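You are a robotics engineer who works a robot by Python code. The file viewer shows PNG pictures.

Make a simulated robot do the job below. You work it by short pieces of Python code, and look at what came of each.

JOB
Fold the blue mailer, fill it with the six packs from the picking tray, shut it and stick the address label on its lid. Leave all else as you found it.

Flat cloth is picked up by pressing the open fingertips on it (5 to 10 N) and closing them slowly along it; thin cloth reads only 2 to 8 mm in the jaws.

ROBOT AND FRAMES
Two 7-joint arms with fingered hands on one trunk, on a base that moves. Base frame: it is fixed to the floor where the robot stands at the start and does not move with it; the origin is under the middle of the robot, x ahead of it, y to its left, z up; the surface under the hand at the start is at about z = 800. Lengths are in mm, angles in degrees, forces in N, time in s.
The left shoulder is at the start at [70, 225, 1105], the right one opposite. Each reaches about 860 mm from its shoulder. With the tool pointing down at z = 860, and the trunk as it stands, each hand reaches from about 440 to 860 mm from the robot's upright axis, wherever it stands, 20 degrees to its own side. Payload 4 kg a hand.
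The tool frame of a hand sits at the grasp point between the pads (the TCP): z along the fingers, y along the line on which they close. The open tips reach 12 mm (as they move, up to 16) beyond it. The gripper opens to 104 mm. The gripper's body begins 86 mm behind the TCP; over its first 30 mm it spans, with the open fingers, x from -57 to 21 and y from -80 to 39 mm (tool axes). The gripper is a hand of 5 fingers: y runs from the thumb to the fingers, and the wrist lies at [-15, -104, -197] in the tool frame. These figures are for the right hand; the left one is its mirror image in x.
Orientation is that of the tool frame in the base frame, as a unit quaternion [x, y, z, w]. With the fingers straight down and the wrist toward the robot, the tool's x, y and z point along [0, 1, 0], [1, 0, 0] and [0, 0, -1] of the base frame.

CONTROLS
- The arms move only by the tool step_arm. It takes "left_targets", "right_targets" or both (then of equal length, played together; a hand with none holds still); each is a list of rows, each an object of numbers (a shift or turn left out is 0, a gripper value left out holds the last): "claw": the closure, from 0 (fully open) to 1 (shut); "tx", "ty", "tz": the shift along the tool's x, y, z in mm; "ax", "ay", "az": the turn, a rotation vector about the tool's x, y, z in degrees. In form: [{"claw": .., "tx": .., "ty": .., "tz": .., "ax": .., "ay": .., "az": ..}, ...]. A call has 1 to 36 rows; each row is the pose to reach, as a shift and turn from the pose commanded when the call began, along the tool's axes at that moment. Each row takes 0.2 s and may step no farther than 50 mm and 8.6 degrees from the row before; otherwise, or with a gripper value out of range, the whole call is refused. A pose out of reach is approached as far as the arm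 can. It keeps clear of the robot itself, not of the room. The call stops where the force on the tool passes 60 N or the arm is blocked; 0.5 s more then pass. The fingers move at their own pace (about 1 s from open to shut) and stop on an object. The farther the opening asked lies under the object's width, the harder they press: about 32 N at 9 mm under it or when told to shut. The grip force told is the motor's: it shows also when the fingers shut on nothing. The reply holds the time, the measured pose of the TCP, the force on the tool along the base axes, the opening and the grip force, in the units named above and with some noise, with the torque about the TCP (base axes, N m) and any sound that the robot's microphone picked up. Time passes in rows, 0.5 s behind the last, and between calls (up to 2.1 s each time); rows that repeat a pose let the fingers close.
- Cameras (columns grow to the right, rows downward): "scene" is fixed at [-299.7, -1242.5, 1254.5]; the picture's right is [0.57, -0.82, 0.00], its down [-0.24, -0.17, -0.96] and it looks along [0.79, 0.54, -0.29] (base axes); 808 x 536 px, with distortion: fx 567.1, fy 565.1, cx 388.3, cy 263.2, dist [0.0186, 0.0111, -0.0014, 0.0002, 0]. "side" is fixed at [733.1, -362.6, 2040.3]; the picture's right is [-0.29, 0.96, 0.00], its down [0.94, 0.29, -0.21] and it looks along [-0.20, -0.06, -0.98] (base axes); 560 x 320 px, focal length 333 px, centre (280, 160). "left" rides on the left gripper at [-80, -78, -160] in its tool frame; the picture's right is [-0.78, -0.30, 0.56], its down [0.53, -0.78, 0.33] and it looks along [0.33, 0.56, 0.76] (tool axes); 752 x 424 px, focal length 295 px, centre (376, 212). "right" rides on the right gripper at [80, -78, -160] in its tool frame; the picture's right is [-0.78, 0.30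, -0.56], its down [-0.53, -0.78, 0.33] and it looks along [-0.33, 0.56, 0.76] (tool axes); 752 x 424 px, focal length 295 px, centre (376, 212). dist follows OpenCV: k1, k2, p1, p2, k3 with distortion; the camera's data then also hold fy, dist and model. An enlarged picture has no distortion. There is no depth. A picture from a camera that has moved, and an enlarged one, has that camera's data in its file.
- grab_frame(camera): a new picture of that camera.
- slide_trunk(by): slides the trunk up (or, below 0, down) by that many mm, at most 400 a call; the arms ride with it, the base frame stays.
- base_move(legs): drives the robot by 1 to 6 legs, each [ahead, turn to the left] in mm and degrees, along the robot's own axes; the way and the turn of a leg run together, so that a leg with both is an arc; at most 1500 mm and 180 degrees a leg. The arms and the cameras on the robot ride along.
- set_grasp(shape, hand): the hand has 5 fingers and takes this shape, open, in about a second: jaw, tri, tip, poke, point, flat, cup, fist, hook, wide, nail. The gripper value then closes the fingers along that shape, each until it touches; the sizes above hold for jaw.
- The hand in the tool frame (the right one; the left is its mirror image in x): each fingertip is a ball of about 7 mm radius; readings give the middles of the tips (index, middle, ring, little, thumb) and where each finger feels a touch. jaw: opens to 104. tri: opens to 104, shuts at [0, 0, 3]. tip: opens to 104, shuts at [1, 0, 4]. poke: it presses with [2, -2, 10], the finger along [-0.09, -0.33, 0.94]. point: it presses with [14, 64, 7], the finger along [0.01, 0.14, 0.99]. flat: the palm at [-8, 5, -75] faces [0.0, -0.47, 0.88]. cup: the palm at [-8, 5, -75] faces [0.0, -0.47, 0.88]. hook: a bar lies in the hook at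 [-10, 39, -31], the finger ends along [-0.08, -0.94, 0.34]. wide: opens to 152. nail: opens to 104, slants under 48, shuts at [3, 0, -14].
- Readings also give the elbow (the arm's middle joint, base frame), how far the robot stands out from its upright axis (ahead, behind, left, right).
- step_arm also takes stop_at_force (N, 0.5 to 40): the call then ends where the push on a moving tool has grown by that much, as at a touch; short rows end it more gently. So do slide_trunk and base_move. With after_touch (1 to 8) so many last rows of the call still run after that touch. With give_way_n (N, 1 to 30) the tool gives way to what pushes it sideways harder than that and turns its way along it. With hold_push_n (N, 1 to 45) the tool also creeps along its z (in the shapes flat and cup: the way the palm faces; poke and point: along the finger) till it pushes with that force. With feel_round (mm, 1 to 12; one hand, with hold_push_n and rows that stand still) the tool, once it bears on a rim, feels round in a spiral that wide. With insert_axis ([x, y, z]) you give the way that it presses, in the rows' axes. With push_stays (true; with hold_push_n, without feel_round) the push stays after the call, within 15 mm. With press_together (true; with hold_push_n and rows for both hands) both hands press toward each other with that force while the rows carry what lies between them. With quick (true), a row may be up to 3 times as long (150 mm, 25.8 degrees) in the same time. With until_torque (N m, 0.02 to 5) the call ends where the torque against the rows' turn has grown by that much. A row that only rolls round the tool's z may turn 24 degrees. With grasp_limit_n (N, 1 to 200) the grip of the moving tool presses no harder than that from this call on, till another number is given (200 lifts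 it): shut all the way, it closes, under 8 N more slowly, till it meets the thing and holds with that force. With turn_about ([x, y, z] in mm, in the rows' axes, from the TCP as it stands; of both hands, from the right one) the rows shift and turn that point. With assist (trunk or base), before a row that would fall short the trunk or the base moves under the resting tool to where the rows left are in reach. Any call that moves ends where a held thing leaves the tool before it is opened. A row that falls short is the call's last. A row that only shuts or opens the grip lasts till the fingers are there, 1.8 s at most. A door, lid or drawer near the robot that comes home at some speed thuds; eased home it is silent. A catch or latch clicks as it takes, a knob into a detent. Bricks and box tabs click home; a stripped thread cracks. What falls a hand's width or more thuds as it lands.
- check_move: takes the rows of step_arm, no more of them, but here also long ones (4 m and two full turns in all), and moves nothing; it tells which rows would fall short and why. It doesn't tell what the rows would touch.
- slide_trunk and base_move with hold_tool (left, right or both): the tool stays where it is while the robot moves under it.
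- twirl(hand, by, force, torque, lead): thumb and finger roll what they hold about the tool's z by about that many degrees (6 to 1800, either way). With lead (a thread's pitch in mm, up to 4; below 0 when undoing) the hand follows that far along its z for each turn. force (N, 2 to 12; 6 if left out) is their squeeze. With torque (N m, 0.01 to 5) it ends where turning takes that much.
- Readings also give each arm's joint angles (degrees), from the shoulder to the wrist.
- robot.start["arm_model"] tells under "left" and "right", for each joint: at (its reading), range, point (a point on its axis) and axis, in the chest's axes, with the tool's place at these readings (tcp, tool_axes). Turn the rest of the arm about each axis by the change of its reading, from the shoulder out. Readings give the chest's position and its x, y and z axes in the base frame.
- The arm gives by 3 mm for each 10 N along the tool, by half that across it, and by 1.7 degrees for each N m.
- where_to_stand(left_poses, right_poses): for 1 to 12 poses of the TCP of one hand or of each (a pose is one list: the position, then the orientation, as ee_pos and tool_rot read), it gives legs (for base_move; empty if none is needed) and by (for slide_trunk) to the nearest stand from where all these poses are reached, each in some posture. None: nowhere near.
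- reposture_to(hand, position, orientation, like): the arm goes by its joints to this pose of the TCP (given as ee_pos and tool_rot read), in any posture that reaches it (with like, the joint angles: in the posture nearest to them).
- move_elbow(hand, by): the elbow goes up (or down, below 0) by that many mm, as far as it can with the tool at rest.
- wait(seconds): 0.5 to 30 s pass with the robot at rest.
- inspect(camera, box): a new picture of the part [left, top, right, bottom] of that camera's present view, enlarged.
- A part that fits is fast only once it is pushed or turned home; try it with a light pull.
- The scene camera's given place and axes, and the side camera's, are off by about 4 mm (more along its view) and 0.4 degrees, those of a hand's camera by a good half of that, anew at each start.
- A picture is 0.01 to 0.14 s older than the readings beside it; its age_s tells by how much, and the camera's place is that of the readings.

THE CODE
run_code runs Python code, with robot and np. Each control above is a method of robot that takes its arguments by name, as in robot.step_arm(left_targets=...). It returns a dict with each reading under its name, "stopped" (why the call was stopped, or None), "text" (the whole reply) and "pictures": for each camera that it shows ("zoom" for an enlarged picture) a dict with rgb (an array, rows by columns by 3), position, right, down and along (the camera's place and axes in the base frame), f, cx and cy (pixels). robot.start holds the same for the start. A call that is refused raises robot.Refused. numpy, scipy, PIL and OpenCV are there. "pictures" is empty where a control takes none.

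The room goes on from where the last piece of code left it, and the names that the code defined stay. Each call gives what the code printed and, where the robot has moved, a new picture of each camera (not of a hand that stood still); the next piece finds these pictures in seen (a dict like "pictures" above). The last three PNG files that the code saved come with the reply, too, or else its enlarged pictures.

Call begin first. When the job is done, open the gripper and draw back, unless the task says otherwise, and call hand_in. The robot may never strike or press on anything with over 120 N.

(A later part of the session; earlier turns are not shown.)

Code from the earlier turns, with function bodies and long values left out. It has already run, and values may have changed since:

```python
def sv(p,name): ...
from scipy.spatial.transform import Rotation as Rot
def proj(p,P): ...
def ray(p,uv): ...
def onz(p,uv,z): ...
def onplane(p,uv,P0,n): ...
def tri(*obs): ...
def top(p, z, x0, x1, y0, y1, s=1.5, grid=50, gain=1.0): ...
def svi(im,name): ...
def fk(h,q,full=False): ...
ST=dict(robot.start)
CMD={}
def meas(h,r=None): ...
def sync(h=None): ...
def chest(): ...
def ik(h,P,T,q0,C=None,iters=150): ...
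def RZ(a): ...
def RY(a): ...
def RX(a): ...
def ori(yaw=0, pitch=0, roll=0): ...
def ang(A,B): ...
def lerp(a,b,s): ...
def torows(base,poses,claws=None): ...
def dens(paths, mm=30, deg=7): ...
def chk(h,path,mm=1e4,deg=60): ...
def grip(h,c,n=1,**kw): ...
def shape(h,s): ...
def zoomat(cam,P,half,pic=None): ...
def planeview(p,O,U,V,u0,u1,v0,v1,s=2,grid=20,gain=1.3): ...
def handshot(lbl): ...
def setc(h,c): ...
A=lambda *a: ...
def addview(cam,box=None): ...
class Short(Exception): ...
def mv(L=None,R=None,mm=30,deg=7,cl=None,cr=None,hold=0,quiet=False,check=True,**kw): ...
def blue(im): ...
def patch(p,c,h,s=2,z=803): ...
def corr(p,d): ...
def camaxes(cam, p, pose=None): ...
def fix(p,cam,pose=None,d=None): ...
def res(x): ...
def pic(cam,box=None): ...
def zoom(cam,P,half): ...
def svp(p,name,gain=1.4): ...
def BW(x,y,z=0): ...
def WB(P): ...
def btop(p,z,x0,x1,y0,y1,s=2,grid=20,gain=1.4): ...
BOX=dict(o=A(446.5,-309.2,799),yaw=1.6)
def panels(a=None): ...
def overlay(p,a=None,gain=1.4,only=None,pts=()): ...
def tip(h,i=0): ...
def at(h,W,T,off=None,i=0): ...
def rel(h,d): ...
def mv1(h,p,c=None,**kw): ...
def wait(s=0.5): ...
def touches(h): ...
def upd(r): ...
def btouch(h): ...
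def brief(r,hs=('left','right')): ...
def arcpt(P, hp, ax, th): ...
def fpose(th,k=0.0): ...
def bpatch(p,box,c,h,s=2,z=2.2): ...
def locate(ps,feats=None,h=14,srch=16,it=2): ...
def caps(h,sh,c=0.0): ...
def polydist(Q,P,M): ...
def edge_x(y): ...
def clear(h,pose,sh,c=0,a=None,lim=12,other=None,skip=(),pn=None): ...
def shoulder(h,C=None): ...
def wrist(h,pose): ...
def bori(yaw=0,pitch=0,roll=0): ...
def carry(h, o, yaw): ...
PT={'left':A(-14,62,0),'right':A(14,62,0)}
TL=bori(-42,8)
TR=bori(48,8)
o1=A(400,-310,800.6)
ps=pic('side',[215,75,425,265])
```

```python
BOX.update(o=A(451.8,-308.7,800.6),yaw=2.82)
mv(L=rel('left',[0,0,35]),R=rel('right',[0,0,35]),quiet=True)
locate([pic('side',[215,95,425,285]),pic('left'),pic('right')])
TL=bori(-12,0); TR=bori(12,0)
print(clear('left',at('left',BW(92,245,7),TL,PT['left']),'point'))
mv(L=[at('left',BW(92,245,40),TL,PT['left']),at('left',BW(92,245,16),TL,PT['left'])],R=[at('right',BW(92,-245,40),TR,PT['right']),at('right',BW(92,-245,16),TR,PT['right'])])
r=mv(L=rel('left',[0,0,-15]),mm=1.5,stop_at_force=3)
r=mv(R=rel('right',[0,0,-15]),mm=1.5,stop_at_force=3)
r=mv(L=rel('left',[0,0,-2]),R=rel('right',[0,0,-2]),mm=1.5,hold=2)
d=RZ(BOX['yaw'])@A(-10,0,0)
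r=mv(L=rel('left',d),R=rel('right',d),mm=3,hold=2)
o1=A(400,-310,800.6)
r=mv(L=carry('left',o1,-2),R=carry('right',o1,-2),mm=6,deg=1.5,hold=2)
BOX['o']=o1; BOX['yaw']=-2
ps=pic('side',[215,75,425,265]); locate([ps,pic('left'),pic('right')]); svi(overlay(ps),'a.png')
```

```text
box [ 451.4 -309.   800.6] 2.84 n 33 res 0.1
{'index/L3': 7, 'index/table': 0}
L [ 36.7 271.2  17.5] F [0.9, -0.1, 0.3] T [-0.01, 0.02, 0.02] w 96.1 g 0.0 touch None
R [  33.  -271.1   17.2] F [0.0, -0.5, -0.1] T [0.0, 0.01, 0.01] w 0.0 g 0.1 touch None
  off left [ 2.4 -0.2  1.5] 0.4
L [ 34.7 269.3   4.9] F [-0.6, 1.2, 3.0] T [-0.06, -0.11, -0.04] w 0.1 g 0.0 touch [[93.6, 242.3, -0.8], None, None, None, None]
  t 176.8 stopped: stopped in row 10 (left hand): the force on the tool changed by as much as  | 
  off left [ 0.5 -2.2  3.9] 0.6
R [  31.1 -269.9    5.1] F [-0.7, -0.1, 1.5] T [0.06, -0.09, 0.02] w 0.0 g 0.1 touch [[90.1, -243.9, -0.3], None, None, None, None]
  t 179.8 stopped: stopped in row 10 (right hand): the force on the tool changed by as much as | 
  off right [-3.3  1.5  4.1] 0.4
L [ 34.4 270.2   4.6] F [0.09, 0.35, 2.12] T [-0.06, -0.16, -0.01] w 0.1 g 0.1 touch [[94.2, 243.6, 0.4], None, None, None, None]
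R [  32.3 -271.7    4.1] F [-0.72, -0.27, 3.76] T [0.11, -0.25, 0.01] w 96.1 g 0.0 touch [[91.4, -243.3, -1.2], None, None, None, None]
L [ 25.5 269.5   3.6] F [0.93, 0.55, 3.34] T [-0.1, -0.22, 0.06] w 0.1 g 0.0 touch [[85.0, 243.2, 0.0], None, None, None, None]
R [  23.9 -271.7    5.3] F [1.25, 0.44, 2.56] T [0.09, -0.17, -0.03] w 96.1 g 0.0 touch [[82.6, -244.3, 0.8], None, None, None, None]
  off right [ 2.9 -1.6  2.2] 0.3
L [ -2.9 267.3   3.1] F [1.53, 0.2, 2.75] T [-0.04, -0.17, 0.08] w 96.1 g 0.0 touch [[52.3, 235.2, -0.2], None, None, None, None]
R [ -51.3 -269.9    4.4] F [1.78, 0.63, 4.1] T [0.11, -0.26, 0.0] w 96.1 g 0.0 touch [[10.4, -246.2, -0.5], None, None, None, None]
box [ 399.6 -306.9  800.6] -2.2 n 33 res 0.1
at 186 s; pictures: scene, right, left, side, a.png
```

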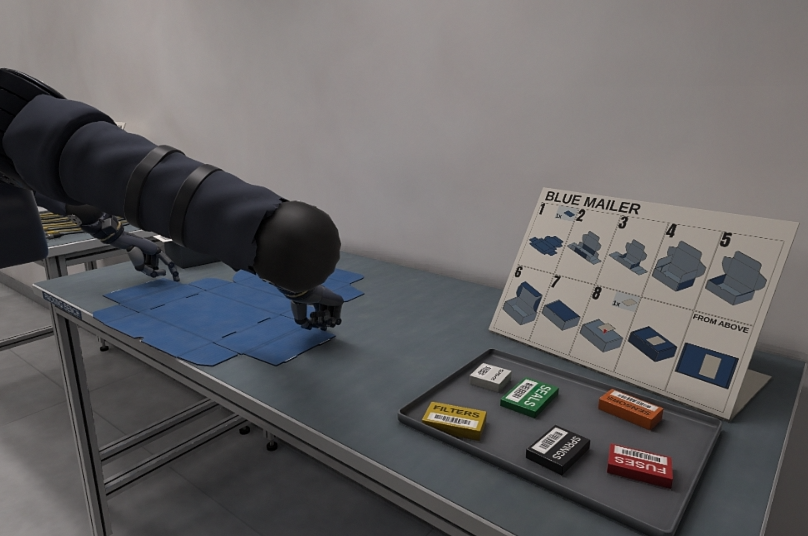

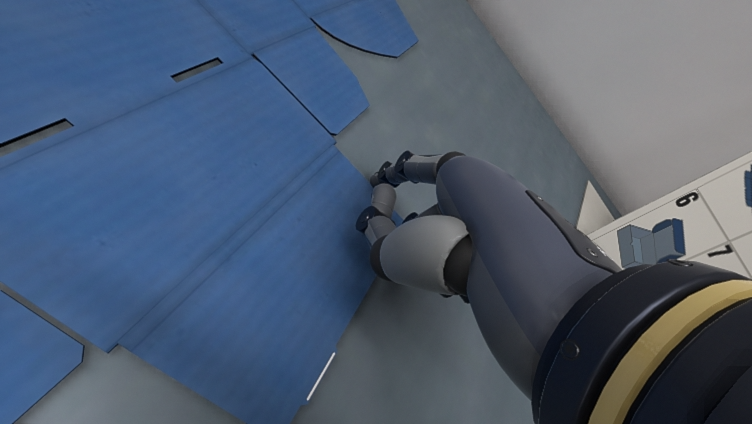

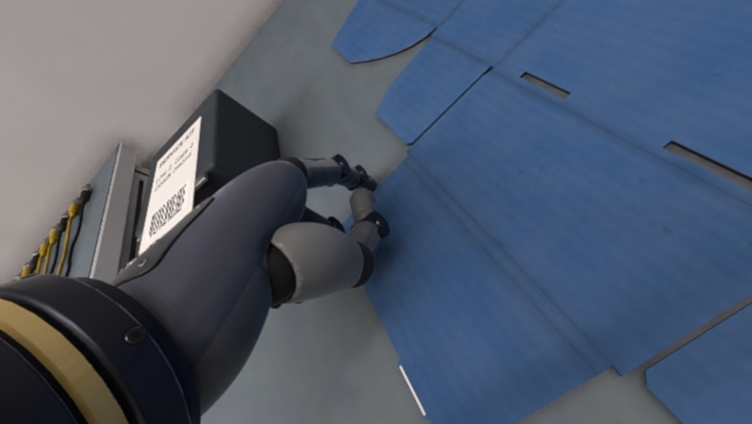

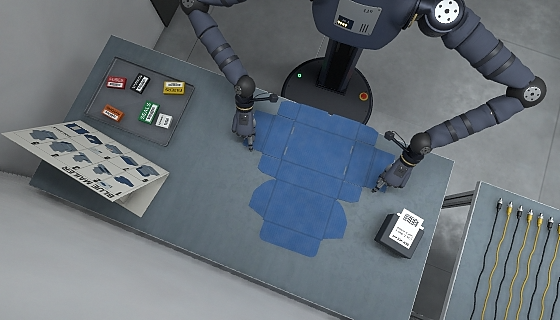

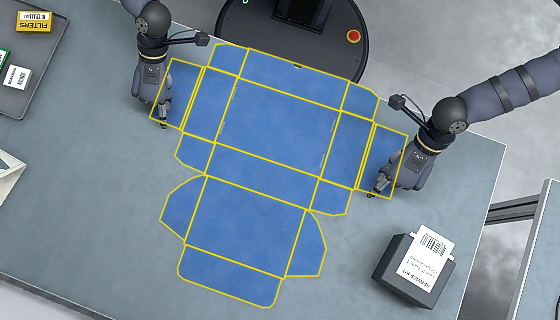

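```python
o1=A(283,-311,800.6)
r=mv(L=carry('left',o1,-4.7),R=carry('right',o1,-4.7),mm=6,deg=1.5,hold=2)
BOX['o']=o1; BOX['yaw']=-4.7
mv(L=rel('left',[6,0,0]),R=rel('right',[6,0,0]),quiet=True)
mv(L=rel('left',[0,0,50]),R=rel('right',[0,0,50]),quiet=True)
ps=pic('side',[215,55,425,245]); locate([ps,pic('left'),pic('right')]); svi(overlay(ps),'a.png')
print([WB(A(edge_x(y),y,800.6)).round(1) for y in(-100,-500)])
```

```text
L [-79.2 257.2   2.5] F [2.05, 0.38, 4.23] T [-0.12, -0.24, 0.1] w 96.1 g 0.0 touch [[-20.4, 227.0, -1.8], None, None, None, None]
R [-104.  -282.7    3.1] F [1.22, 0.2, 2.01] T [0.06, -0.12, -0.06] w 96.1 g 0.0 touch [[-45.5, -257.5, -1.6], None, None, None, None]
box [ 284.1 -304.8  800.6] -4.84 n 34 res 0.5
[array([-37.2, 202.3,   0. ]), array([ -36.5, -199. ,    0. ])]
at 192 s; pictures: scene, right, left, side, a.png
```

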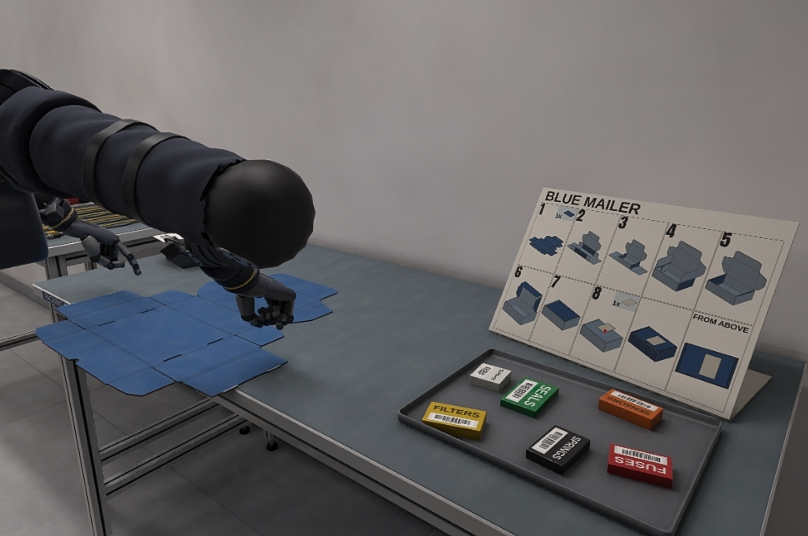

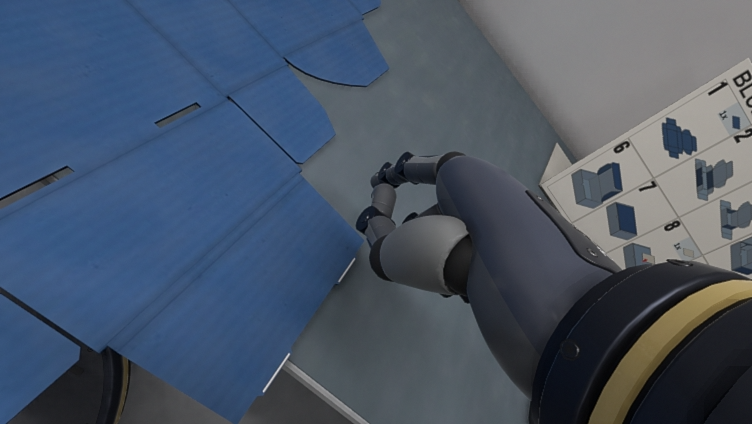

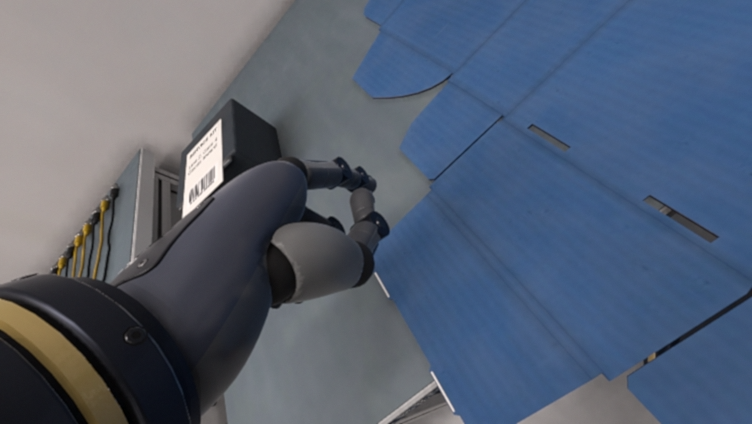

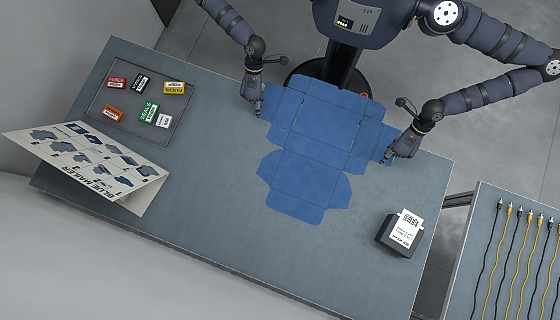

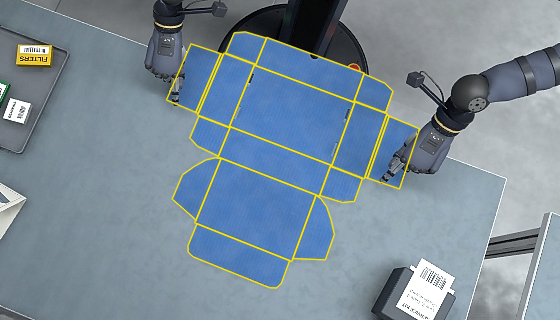

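```python
def about(pose,hp,ax,th):
    c=BW(*hp); Rm=Rot.from_rotvec(RZ(BOX['yaw'])@np.array(ax,float)*np.radians(th)).as_matrix()
    return (c+Rm@(pose[0]-c),Rm@pose[1])
LH=(BW(-23.5,36,14),bori(-35))
def rlid(phi,rad=268,y=-80):
    s=np.clip((phi-5)/75,0,1); a=np.radians(phi)
    return at('right',BW(81.5+rad*np.cos(a),y,rad*np.sin(a)),bori(72+22*s,28+14*s),PT['right'])
def contact_angle(pose,sh='point',key='B',lo=-5,hi=140,h='right',base={}):
    # smallest angle at which the panels lie just clear of the hand, coming from above
    for a in np.arange(hi,lo,-1.0):
        c=clear(h,pose,sh,a={**base,key:a},lim=0,skip=('table',))
        if c: return a,c
for phi in (4.7,15,30,45,60,80):
    p=rlid(phi); a=contact_angle(p,hi=phi+25)
    print(phi,round(np.linalg.norm(wrist('right',p)-shoulder('right'))),a,clear('right',p,'point',a={'B':a[0]},lim=15,other=(LH,'jaw',0)), clear('left',LH,'jaw',a={'B':a[0]},lim=15,skip=('base','table')))
chk('left',[(LH[0]+A(0,0,40),LH[1]),LH,about(LH,(-36.5,0,0),(0,-1,0),14)])
p=rlid(4.7,y=-190)
chk('right',[(p[0]+A(0,0,60),p[1]),p]+[rlid(f) for f in (4.7,15,30,45,60,80)])
```

```text
4.7 629 (np.float64(11.7), {'index/tuck': -3}) {'index/lid': 14, 'thumb/tuck': 14, 'index/tuck': -3, 'thumb/WR': 15, 'index/table': 15, 'middle/table': 13} {'thumb/F': 5}
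15 615 (np.float64(22.0), {'index/tuck': -1}) {'thumb/tuck': 14, 'index/tuck': -1} {'thumb/F': 5}
30 588 (np.float64(36.0), {'index/tuck': 0}) {'thumb/tuck': 11, 'index/tuck': 0} {'thumb/F': 5}
45 553 (np.float64(49.0), {'index/tuck': -2}) {'thumb/tuck': 6, 'index/tuck': -2} {'thumb/F': 5}
60 510 (np.float64(63.0), {'index/tuck': -1}) {'thumb/tuck': 5, 'index/tuck': -1} {'thumb/F': 5}
80 447 (np.float64(81.0), {'index/tuck': -4}) {'thumb/tuck': 3, 'index/tuck': -4} {'thumb/F': 5}
every row is in reach
left fingertips at the last pose, as now bent (base frame): [[298.0, -316.0, 827.0], [246.0, -254.0, 873.0], [252.0, -240.0, 879.0], [260.0, -230.0, 885.0], [265.0, -299.0, 846.0]]
right hand would fall short: row 3 (row 3: joint 4 at its end (1 is at the shoulder); short by 21.0 mm and 0.0 degrees; another posture of the arm reaches the last pose; with assist the robot looks for a place from which the rows are in reach)
right fingertips at the last pose, as now bent (base frame): [[409.0, -395.0, 1064.0], [431.0, -486.0, 1061.0], [446.0, -490.0, 1062.0], [458.0, -494.0, 1065.0], [404.0, -436.0, 1063.0]]
at 192 s; pictures: scene, side
```

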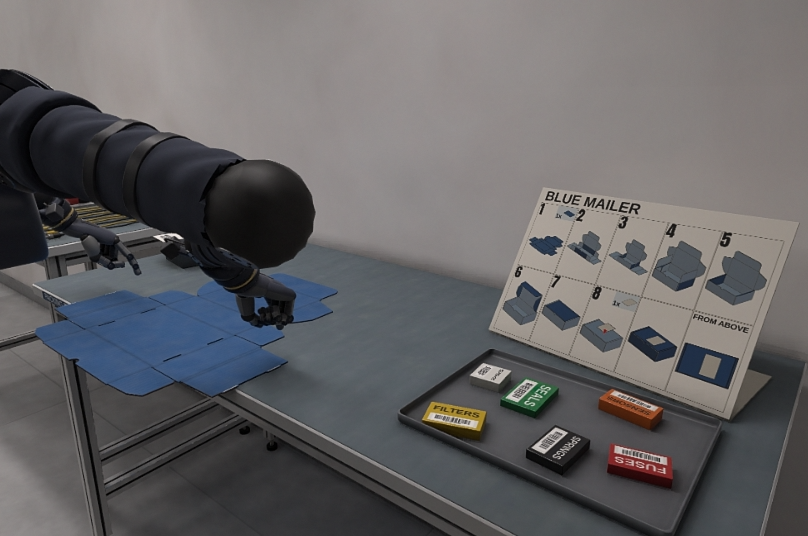

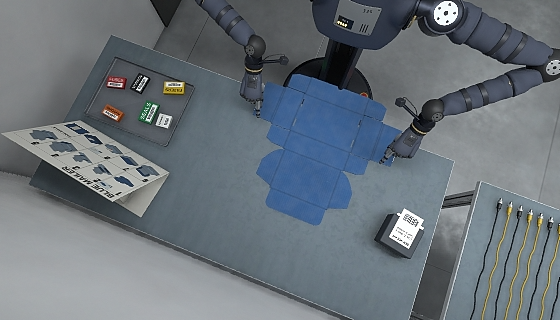

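```python
mv(L=rel('left',[0,0,50]),R=rel('right',[0,0,50]),quiet=True)
r=upd(robot.base_move(legs=[[0,13]])); r=upd(robot.slide_trunk(by=-20)); sync(); print(ST['chest position'],ST['robot x, y, heading'])
shape('left','jaw')
def rlid(phi,rad=265,y=-80):
    s=np.clip((phi-5)/75,0,1); a=np.radians(phi)
    return at('right',BW(81.5+rad*np.cos(a),y,rad*np.sin(a)),bori(72+30*s,28+14*s),PT['right'])
p=rlid(4.7,y=-145)
chk('right',[(p[0]+A(0,0,60),p[1]),p]+[rlid(f) for f in (4.7,15,30,45,60,80)])
chk('left',[(LH[0]+A(0,0,40),LH[1]),LH,about(LH,(-36.5,0,0),(0,-1,0),14)])
print(clear('right',p,'point',lim=20))
mv(L=[(LH[0]+A(0,0,60),LH[1]),(LH[0]+A(0,0,8),LH[1])],R=[(p[0]+A(0,0,60),p[1]),p])
r=mv(L=rel('left',[0,0,-12]),mm=1.2,stop_at_force=3)
```

```text
Traceback (most recent call last):
  File "code32", line 2, in <module>
    mv(L=rel('left',[0,0,50]),R=rel('right',[0,0,50]),quiet=True)
    ~~^^^^^^^^^^^^^^^^^^^^^^^^^^^^^^^^^^^^^^^^^^^^^^^^^^^^^^^^^^^
  File "code12", line 23, in mv
    if 'every row is in reach' not in t: raise Short('not moved (row offset %d): '%i+t)
                                         ^^^^^^^^^^^^^^^^^^^^^^^^^^^^^^^^^^^^^^^^^^^^^^
Short: not moved (row offset 0): right hand would fall short: row 1, 2 (row 1: joint 4 at its end (1 is at the shoulder); short by 5.0 mm and 0.0 degrees; the last pose is in reach with the trunk moved by 50.0 mm; with assist the robot looks for a place from which the rows are in reach)
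left fingertips at the last pose, as now bent (base frame): [[391.0, -77.0, 903.0], [331.0, -37.0, 961.0], [332.0, -21.0, 966.0], [336.0, -9.0, 970.0], [359.0, -73.0, 930.0]]
right fingertips at the last pose, as now bent (base frame): [[351.0, -565.0, 904.0], [286.0, -596.0, 963.0], [286.0, -611.0, 967.0], [286.0, -623.0, 972.0], [320.0, -564.0, 931.0]]
at 192 s; pictures: scene, side
```

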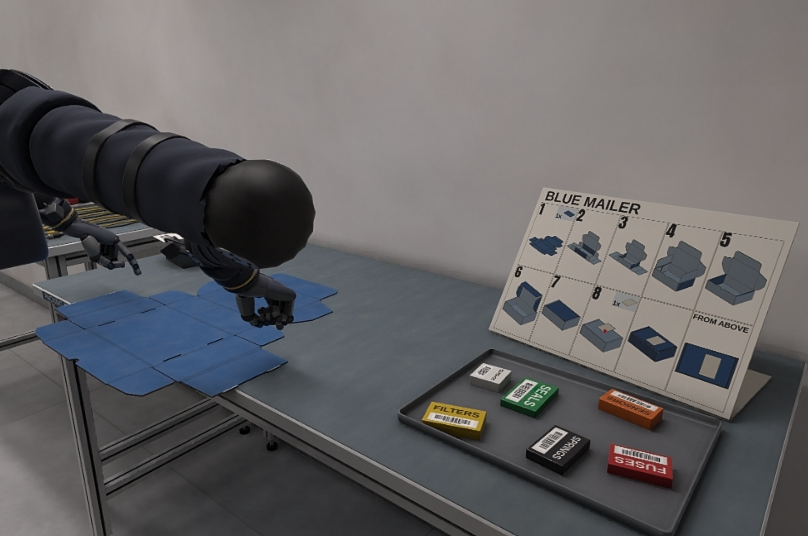

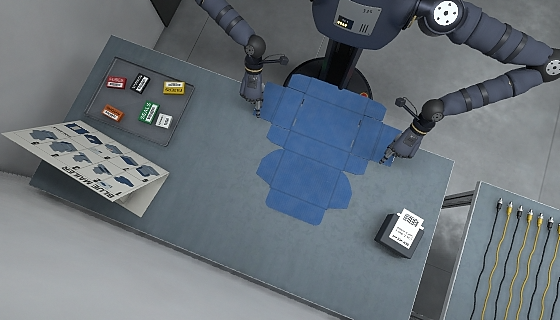

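```python
mv(L=rel('left',[40,0,50]),R=rel('right',[70,-30,50]),quiet=True)
r=upd(robot.base_move(legs=[[0,13]])); r=upd(robot.slide_trunk(by=-20)); sync(); print(ST['chest position'],ST['robot x, y, heading'])
shape('left','jaw')
def rlid(phi,rad=265,y=-80):
    s=np.clip((phi-5)/75,0,1); a=np.radians(phi)
    return at('right',BW(81.5+rad*np.cos(a),y,rad*np.sin(a)),bori(72+30*s,28+14*s),PT['right'])
p=rlid(4.7,y=-145)
chk('right',[(p[0]+A(0,0,60),p[1]),p]+[rlid(f) for f in (4.7,15,30,45,60,80)])
chk('left',[(LH[0]+A(0,0,40),LH[1]),LH,about(LH,(-36.5,0,0),(0,-1,0),14)])
print(clear('right',p,'point',lim=20))
mv(L=[(LH[0]+A(0,0,50),LH[1]),(LH[0]+A(0,0,8),LH[1])],R=[(p[0]+A(0,0,60),p[1]),p])
r=mv(L=rel('left',[0,0,-12]),mm=1.2,stop_at_force=3)
```

```text
[-52.3, -319.0, 1186.4] [-56.3, -320.8, 9.8]
every row is in reach
right fingertips at the last pose, as now bent (base frame): [[406.0, -394.0, 1061.0], [440.0, -481.0, 1058.0], [455.0, -483.0, 1060.0], [468.0, -485.0, 1063.0], [406.0, -435.0, 1060.0]]
every row is in reach
left fingertips at the last pose, as now bent (base frame): [[300.0, -308.0, 825.0], [309.0, -293.0, 826.0], [316.0, -279.0, 830.0], [320.0, -263.0, 848.0], [215.0, -228.0, 803.0]]
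{'ring/table': 15, 'little/table': 17, 'index/table': 15, 'middle/table': 13}
L [-25.3  36.5  21.1] F [0.1, -0.2, 0.6] T [0.02, 0.02, -0.01] w 98.9 g 0.0 touch None
R [ 342.9 -200.1   -7.9] F [-0.3, -0.4, 0.7] T [-0.02, -0.02, -0.01] w 0.0 g 0.0 touch None
L [-24.1  36.1  14.3] F [0.0, 1.0, 2.1] T [-0.07, -0.09, -0.01] w 99.3 g 0.0 touch [None, [33.2, 7.8, 2.7], None, None, None]
  t 202.6 stopped: stopped in row 10 (left hand): the force on the tool changed by as much as  | 
  off left [-0.6  0.2  4.3] 0.3
at 203 s; pictures: scene, right, left, side
```

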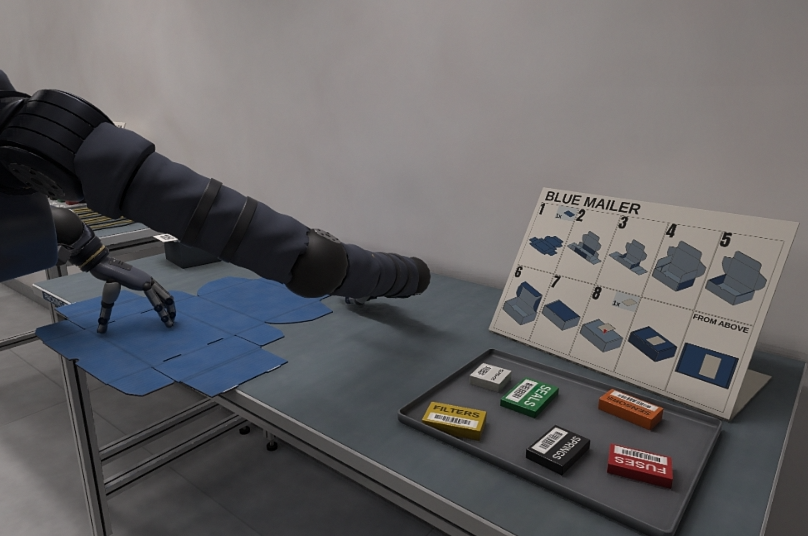

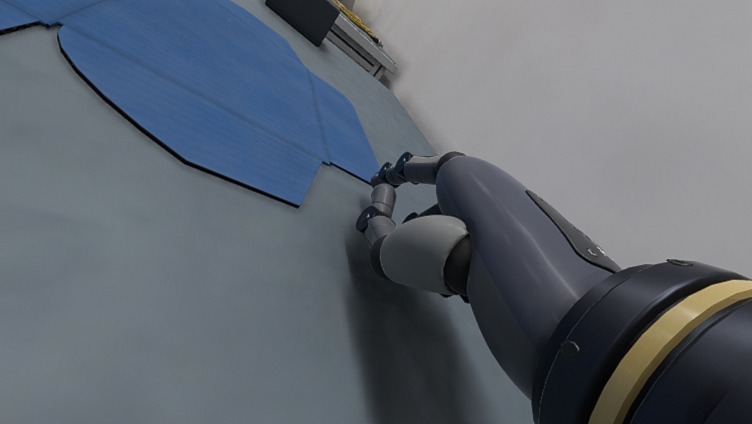

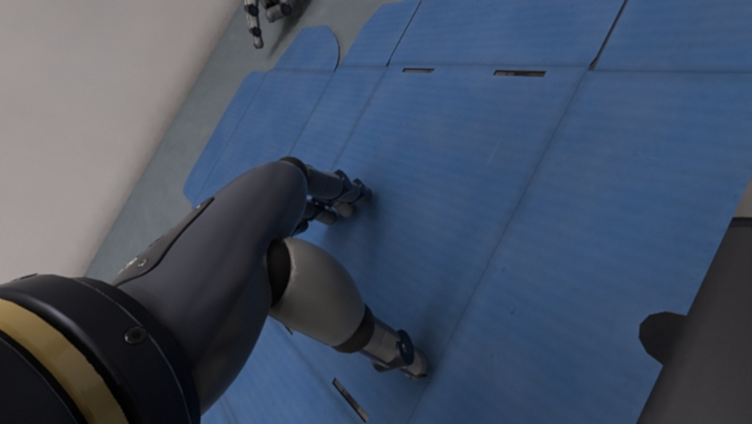

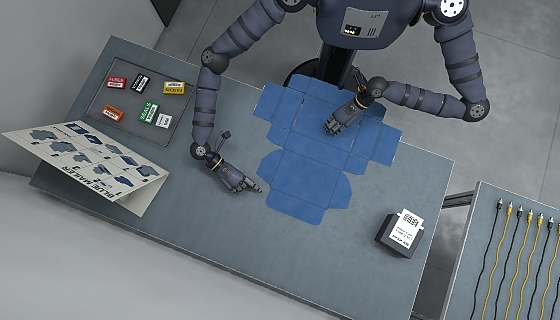

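```python
mv(L=rel('left',[0,0,-3.5]),mm=1.5,hold=2)
LB=CMD['left']
mv(L=[about(LB,(-35,0,0),(0,-1,0),t) for t in (1,2,3,4,5,6,7,8)],hold=2)
svp(pic('scene',[20,200,420,465]),'a.png')
```

```text
L [-24.8  36.2  12.3] F [-1.47, 1.91, 7.15] T [-0.2, -0.34, 0.03] w 98.7 g 0.1 touch [None, [30.3, 8.6, 2.6], None, None, None]
L [-26.3  37.1  12.3] F [-0.74, 0.43, 3.95] T [0.18, 0.19, 0.03] w 96.3 g 0.0 touch [None, [29.0, 7.2, 7.7], None, None, [-76.8, 73.8, -1.7]]
at 206 s; pictures: scene, left, side, a.png
```

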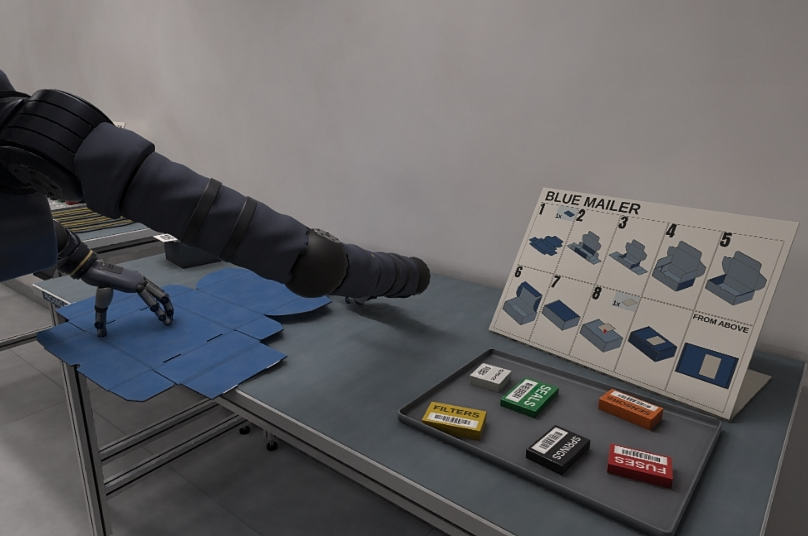

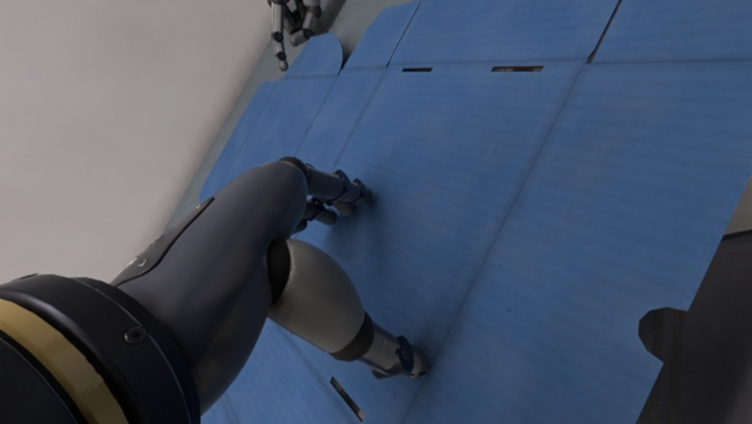

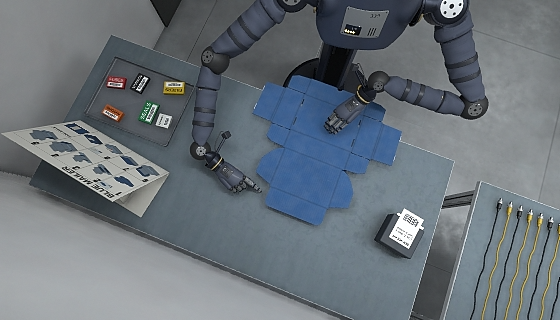

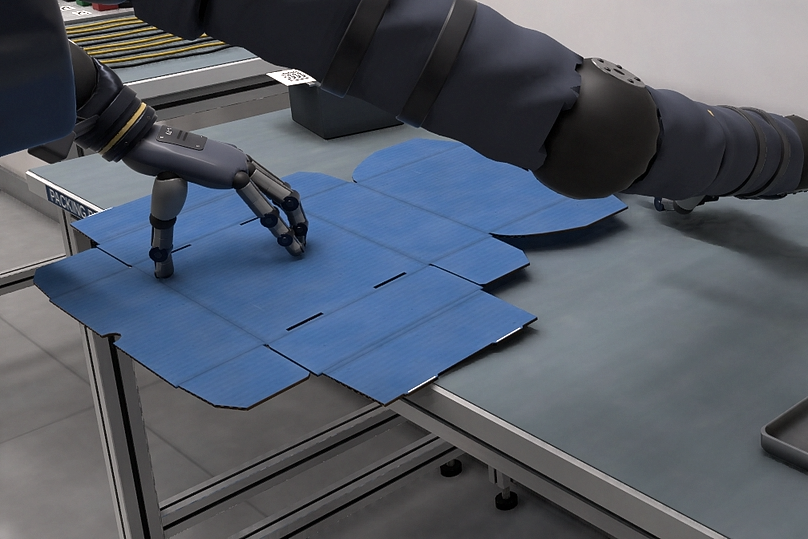

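```python
LB2=(LB[0]+A(1.5,0,-1.5),LB[1])
mv(L=[about(LB2,(-35,0,0),(0,-1,0),t) for t in range(9,18)],hold=2)
pr=pic('right'); svp(pr,'a.png')
pz=zoom('scene',BW(250,-120,50),150); svp(pz,'b.png')
```

```text
L [-28.   36.3  13.8] F [-2.64, 1.26, 6.54] T [0.14, 0.22, 0.13] w 94.9 g 0.0 touch [None, [27.4, 6.9, 18.7], None, None, [-78.2, 69.7, -7.7]]
  off left [-2.2  0.2  1.3] 0.9
at 211 s; pictures: scene, left, side, a.png, b.png
```

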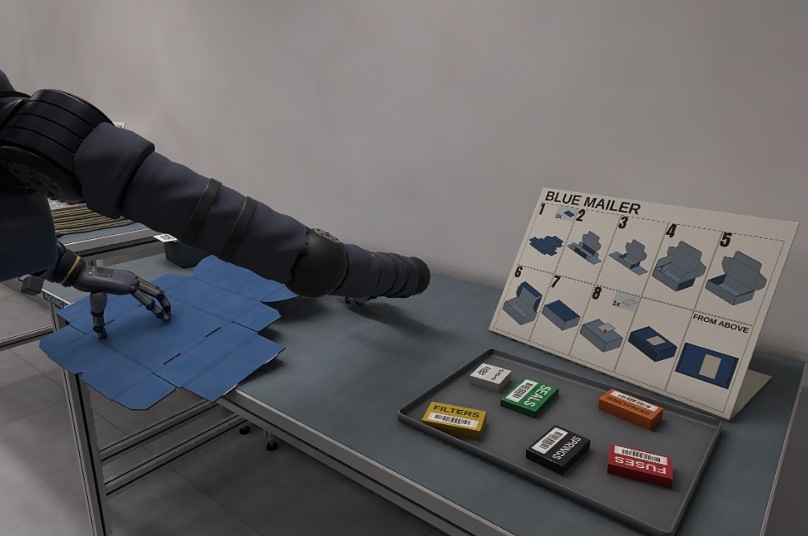

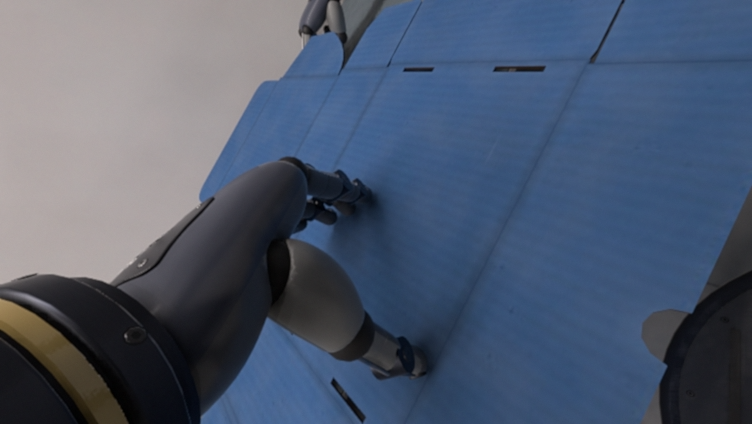

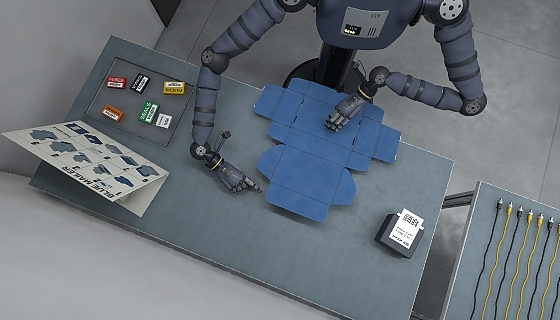

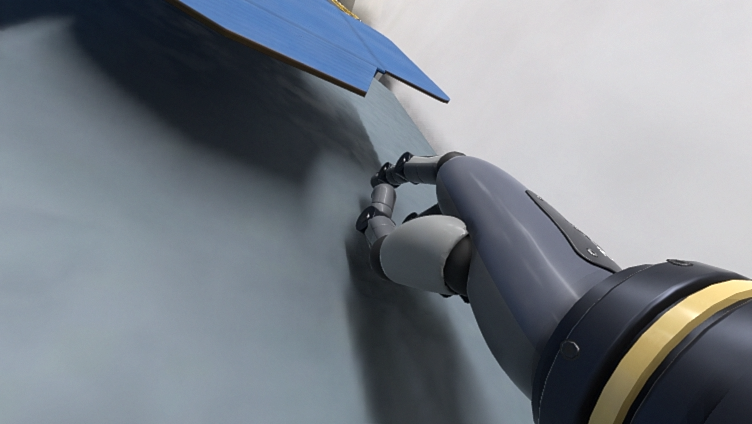

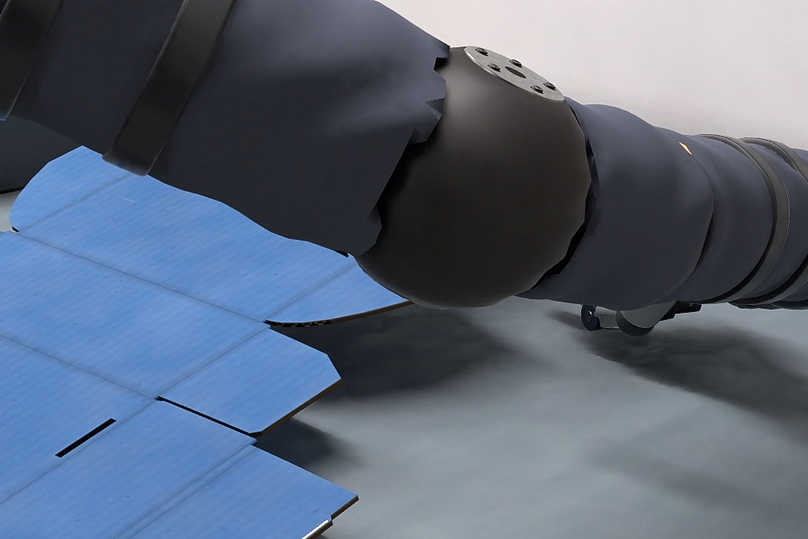

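```python
EY=RZ(BOX['yaw'])@A(0,1,0); EX=RZ(BOX['yaw'])@A(1,0,0)
c1=WB(onplane(pr,(365,94),BW(0,-182.5,0),EY)); c2=WB(onplane(pr,(381,72),BW(0,-115,0),EY)); print(c1,c2)
assert c2[2]>62
mv(R=[rlid(5,y=y) for y in(-120,-100,-78)],hold=2)
mv(R=[rlid(f,y=-78) for f in(8,11,14)],hold=2)
svp(pic('right'),'a.png')
```

```text
[ 278.47953066 -182.5          73.52682434] [ 306.5182668 -115.          78.8118911]
R [ 341.7 -132.4   -7.1] F [-0.03, 0.3, 0.16] T [0.02, -0.01, -0.01] w 0.0 g 0.0 touch None
R [ 339.3 -133.1   32.8] F [-0.11, -0.53, -0.05] T [0.03, 0.02, -0.01] w 96.0 g 0.0 touch [[328.9, -111.0, 108.0], None, None, None, None]
at 217 s; pictures: scene, right, side, a.png
```

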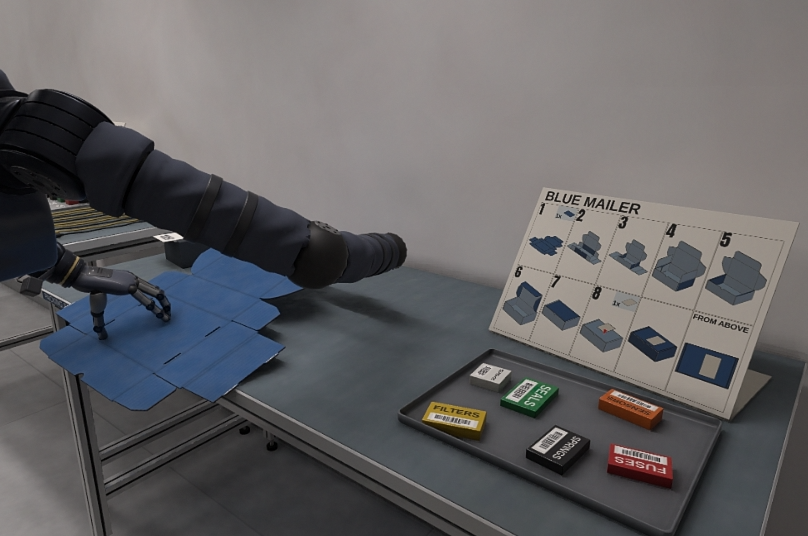

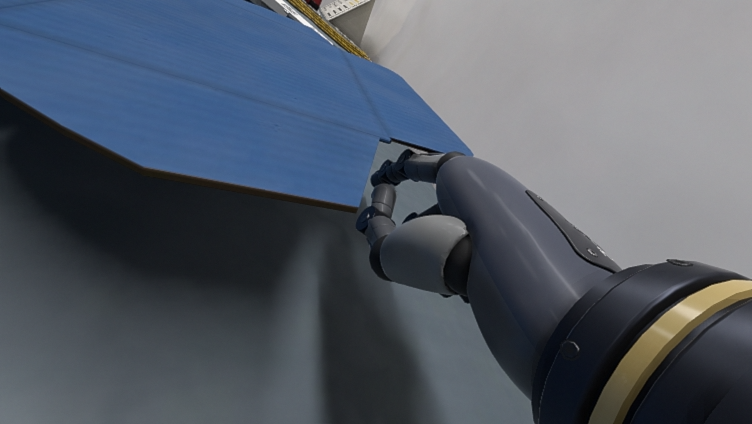

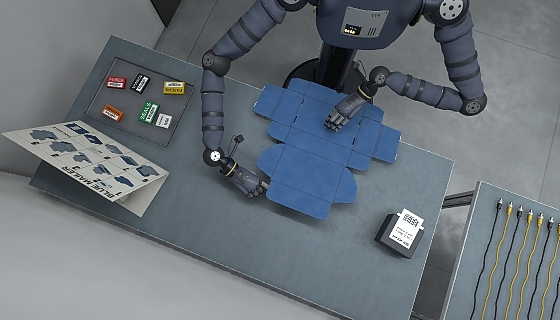

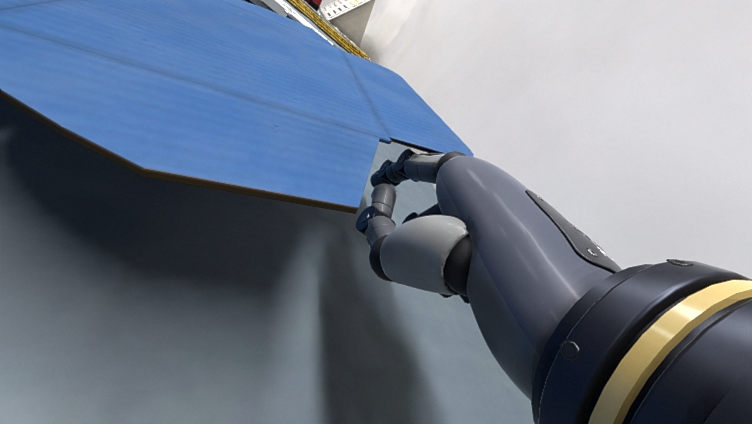

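```python
mv(L=[about(LB2,(-35,0,0),(0,-1,0),t) for t in range(16,0,-2)]+[LB2],hold=2)
r=mv(L=[CMD['left']]*5,hold_push_n=14,push_stays=True)
for f0,f1 in((14,30),(30,50)):
    mv(R=[rlid(f,y=-78) for f in np.linspace(f0,f1,7)[1:]],hold=2); print(btouch('left'))
svp(pic('scene',[20,100,500,420]),'a.png')
```

```text
L [-21.9  36.4  12.4] F [-1.69, 2.0, 8.29] T [-0.22, -0.37, 0.01] w 96.2 g 0.1 touch [None, [33.1, 8.4, 2.3], None, None, [-68.9, 70.1, 1.9]]
  off left [0.7 0.1 3.1] 0.8
L [-22.3  36.5  11.9] F [-3.47, 3.57, 13.04] T [-0.28, -0.51, 0.1] w 95.7 g 0.0 touch [None, [33.6, 9.5, 2.5], None, None, [-72.2, 70.6, 1.8]]
  t 223.6 stopped:  | left_still pressing with: 14
  off left [0.3 0.2 2.6] 1.5
R [ 319.9 -128.8   98.3] F [0.4, -0.66, -0.74] T [-0.01, -0.02, 0.0] w 0.1 g 0.0 touch [[304.4, -108.3, 169.6], None, None, None, None]
  t 225.7 stopped:  | left_still pressing with: 14
  off right [ 2.5  2.6 -0.7] 0.2
[None, [35.7, 7.5, 2.0], None, None, [-72.2, 69.4, 3.2]]
R [ 266.5 -124.9  165.9] F [0.56, 0.24, -0.5] T [-0.04, 0.09, -0.06] w 96.2 g 0.0 touch [[246.8, -108.2, 234.5], None, None, None, None]
  t 227.9 stopped:  | left_still pressing with: 14
  off right [ 1.   3.  -0.3] 0.6
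[None, [34.9, 5.5, 2.7], None, None, [-74.1, 67.4, 2.3]]
at 228 s; pictures: scene, right, left, side, a.png
```

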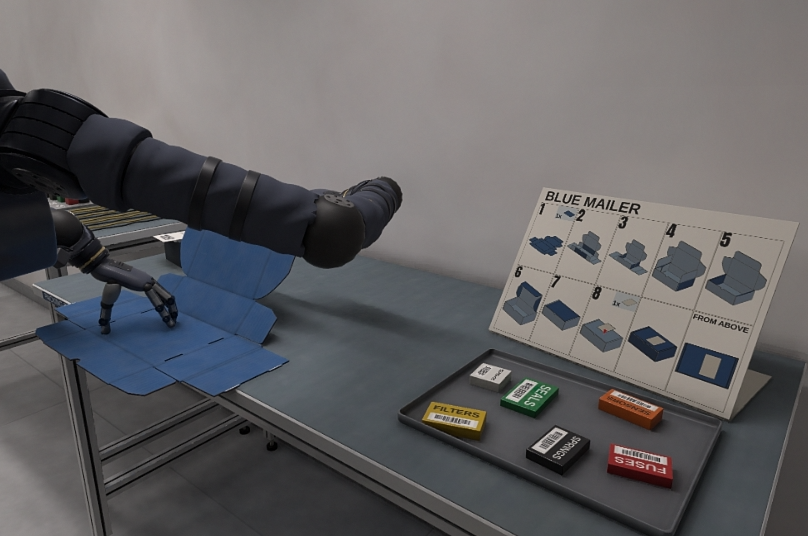

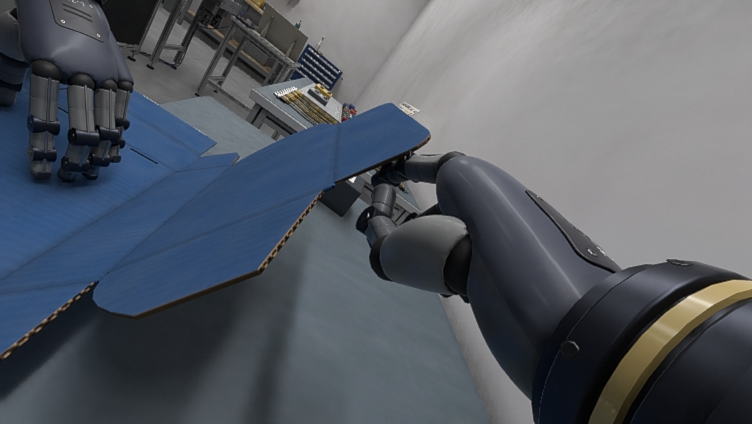

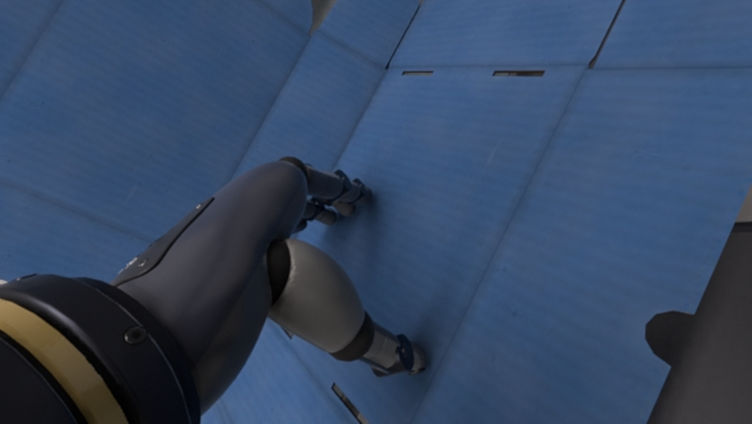

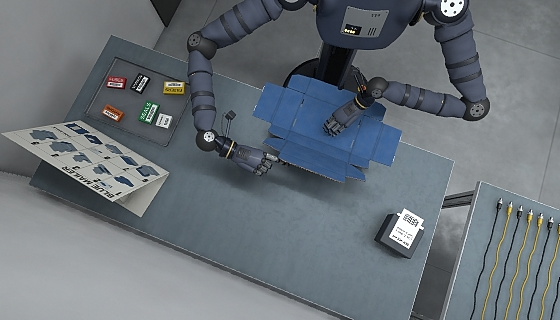

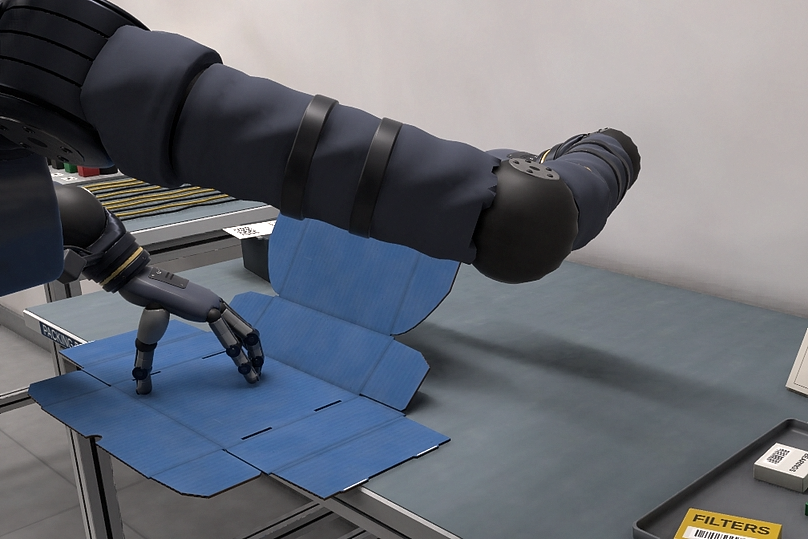

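```python
mv(R=[rlid(f,y=-78) for f in np.linspace(50,90,11)[1:]],hold=2); print(btouch('left'))
pa=pic('scene',[20,100,500,420]); pb=pic('right')
mv(R=[rlid(f,y=-78) for f in np.linspace(90,52,11)[1:]],hold=2)
pc=pic('right')
svp(pa,'a.png'); svp(pb,'b.png'); svp(pic('scene',[20,100,500,420]),'c.png')
```

```text
R [ 106.3 -118.   223.1] F [0.91, -0.41, -0.28] T [0.02, 0.0, -0.05] w 0.1 g 0.1 touch [[77.1, -72.6, 266.3], None, None, None, None]
  t 232.8 stopped:  | left_still pressing with: 14
  off right [ 1.7  2.  -0.4] 0.4
[None, [34.4, 5.9, 1.7], None, None, [-74.9, 67.6, 2.4]]
R [ 259.7 -125.8  172.6] F [0.52, -0.12, -0.32] T [-0.04, 0.01, 0.0] w 0.1 g 0.1 touch None
  t 235.8 stopped:  | left_still pressing with: 14
at 237 s; pictures: scene, right, side, a.png, b.png, c.png
```

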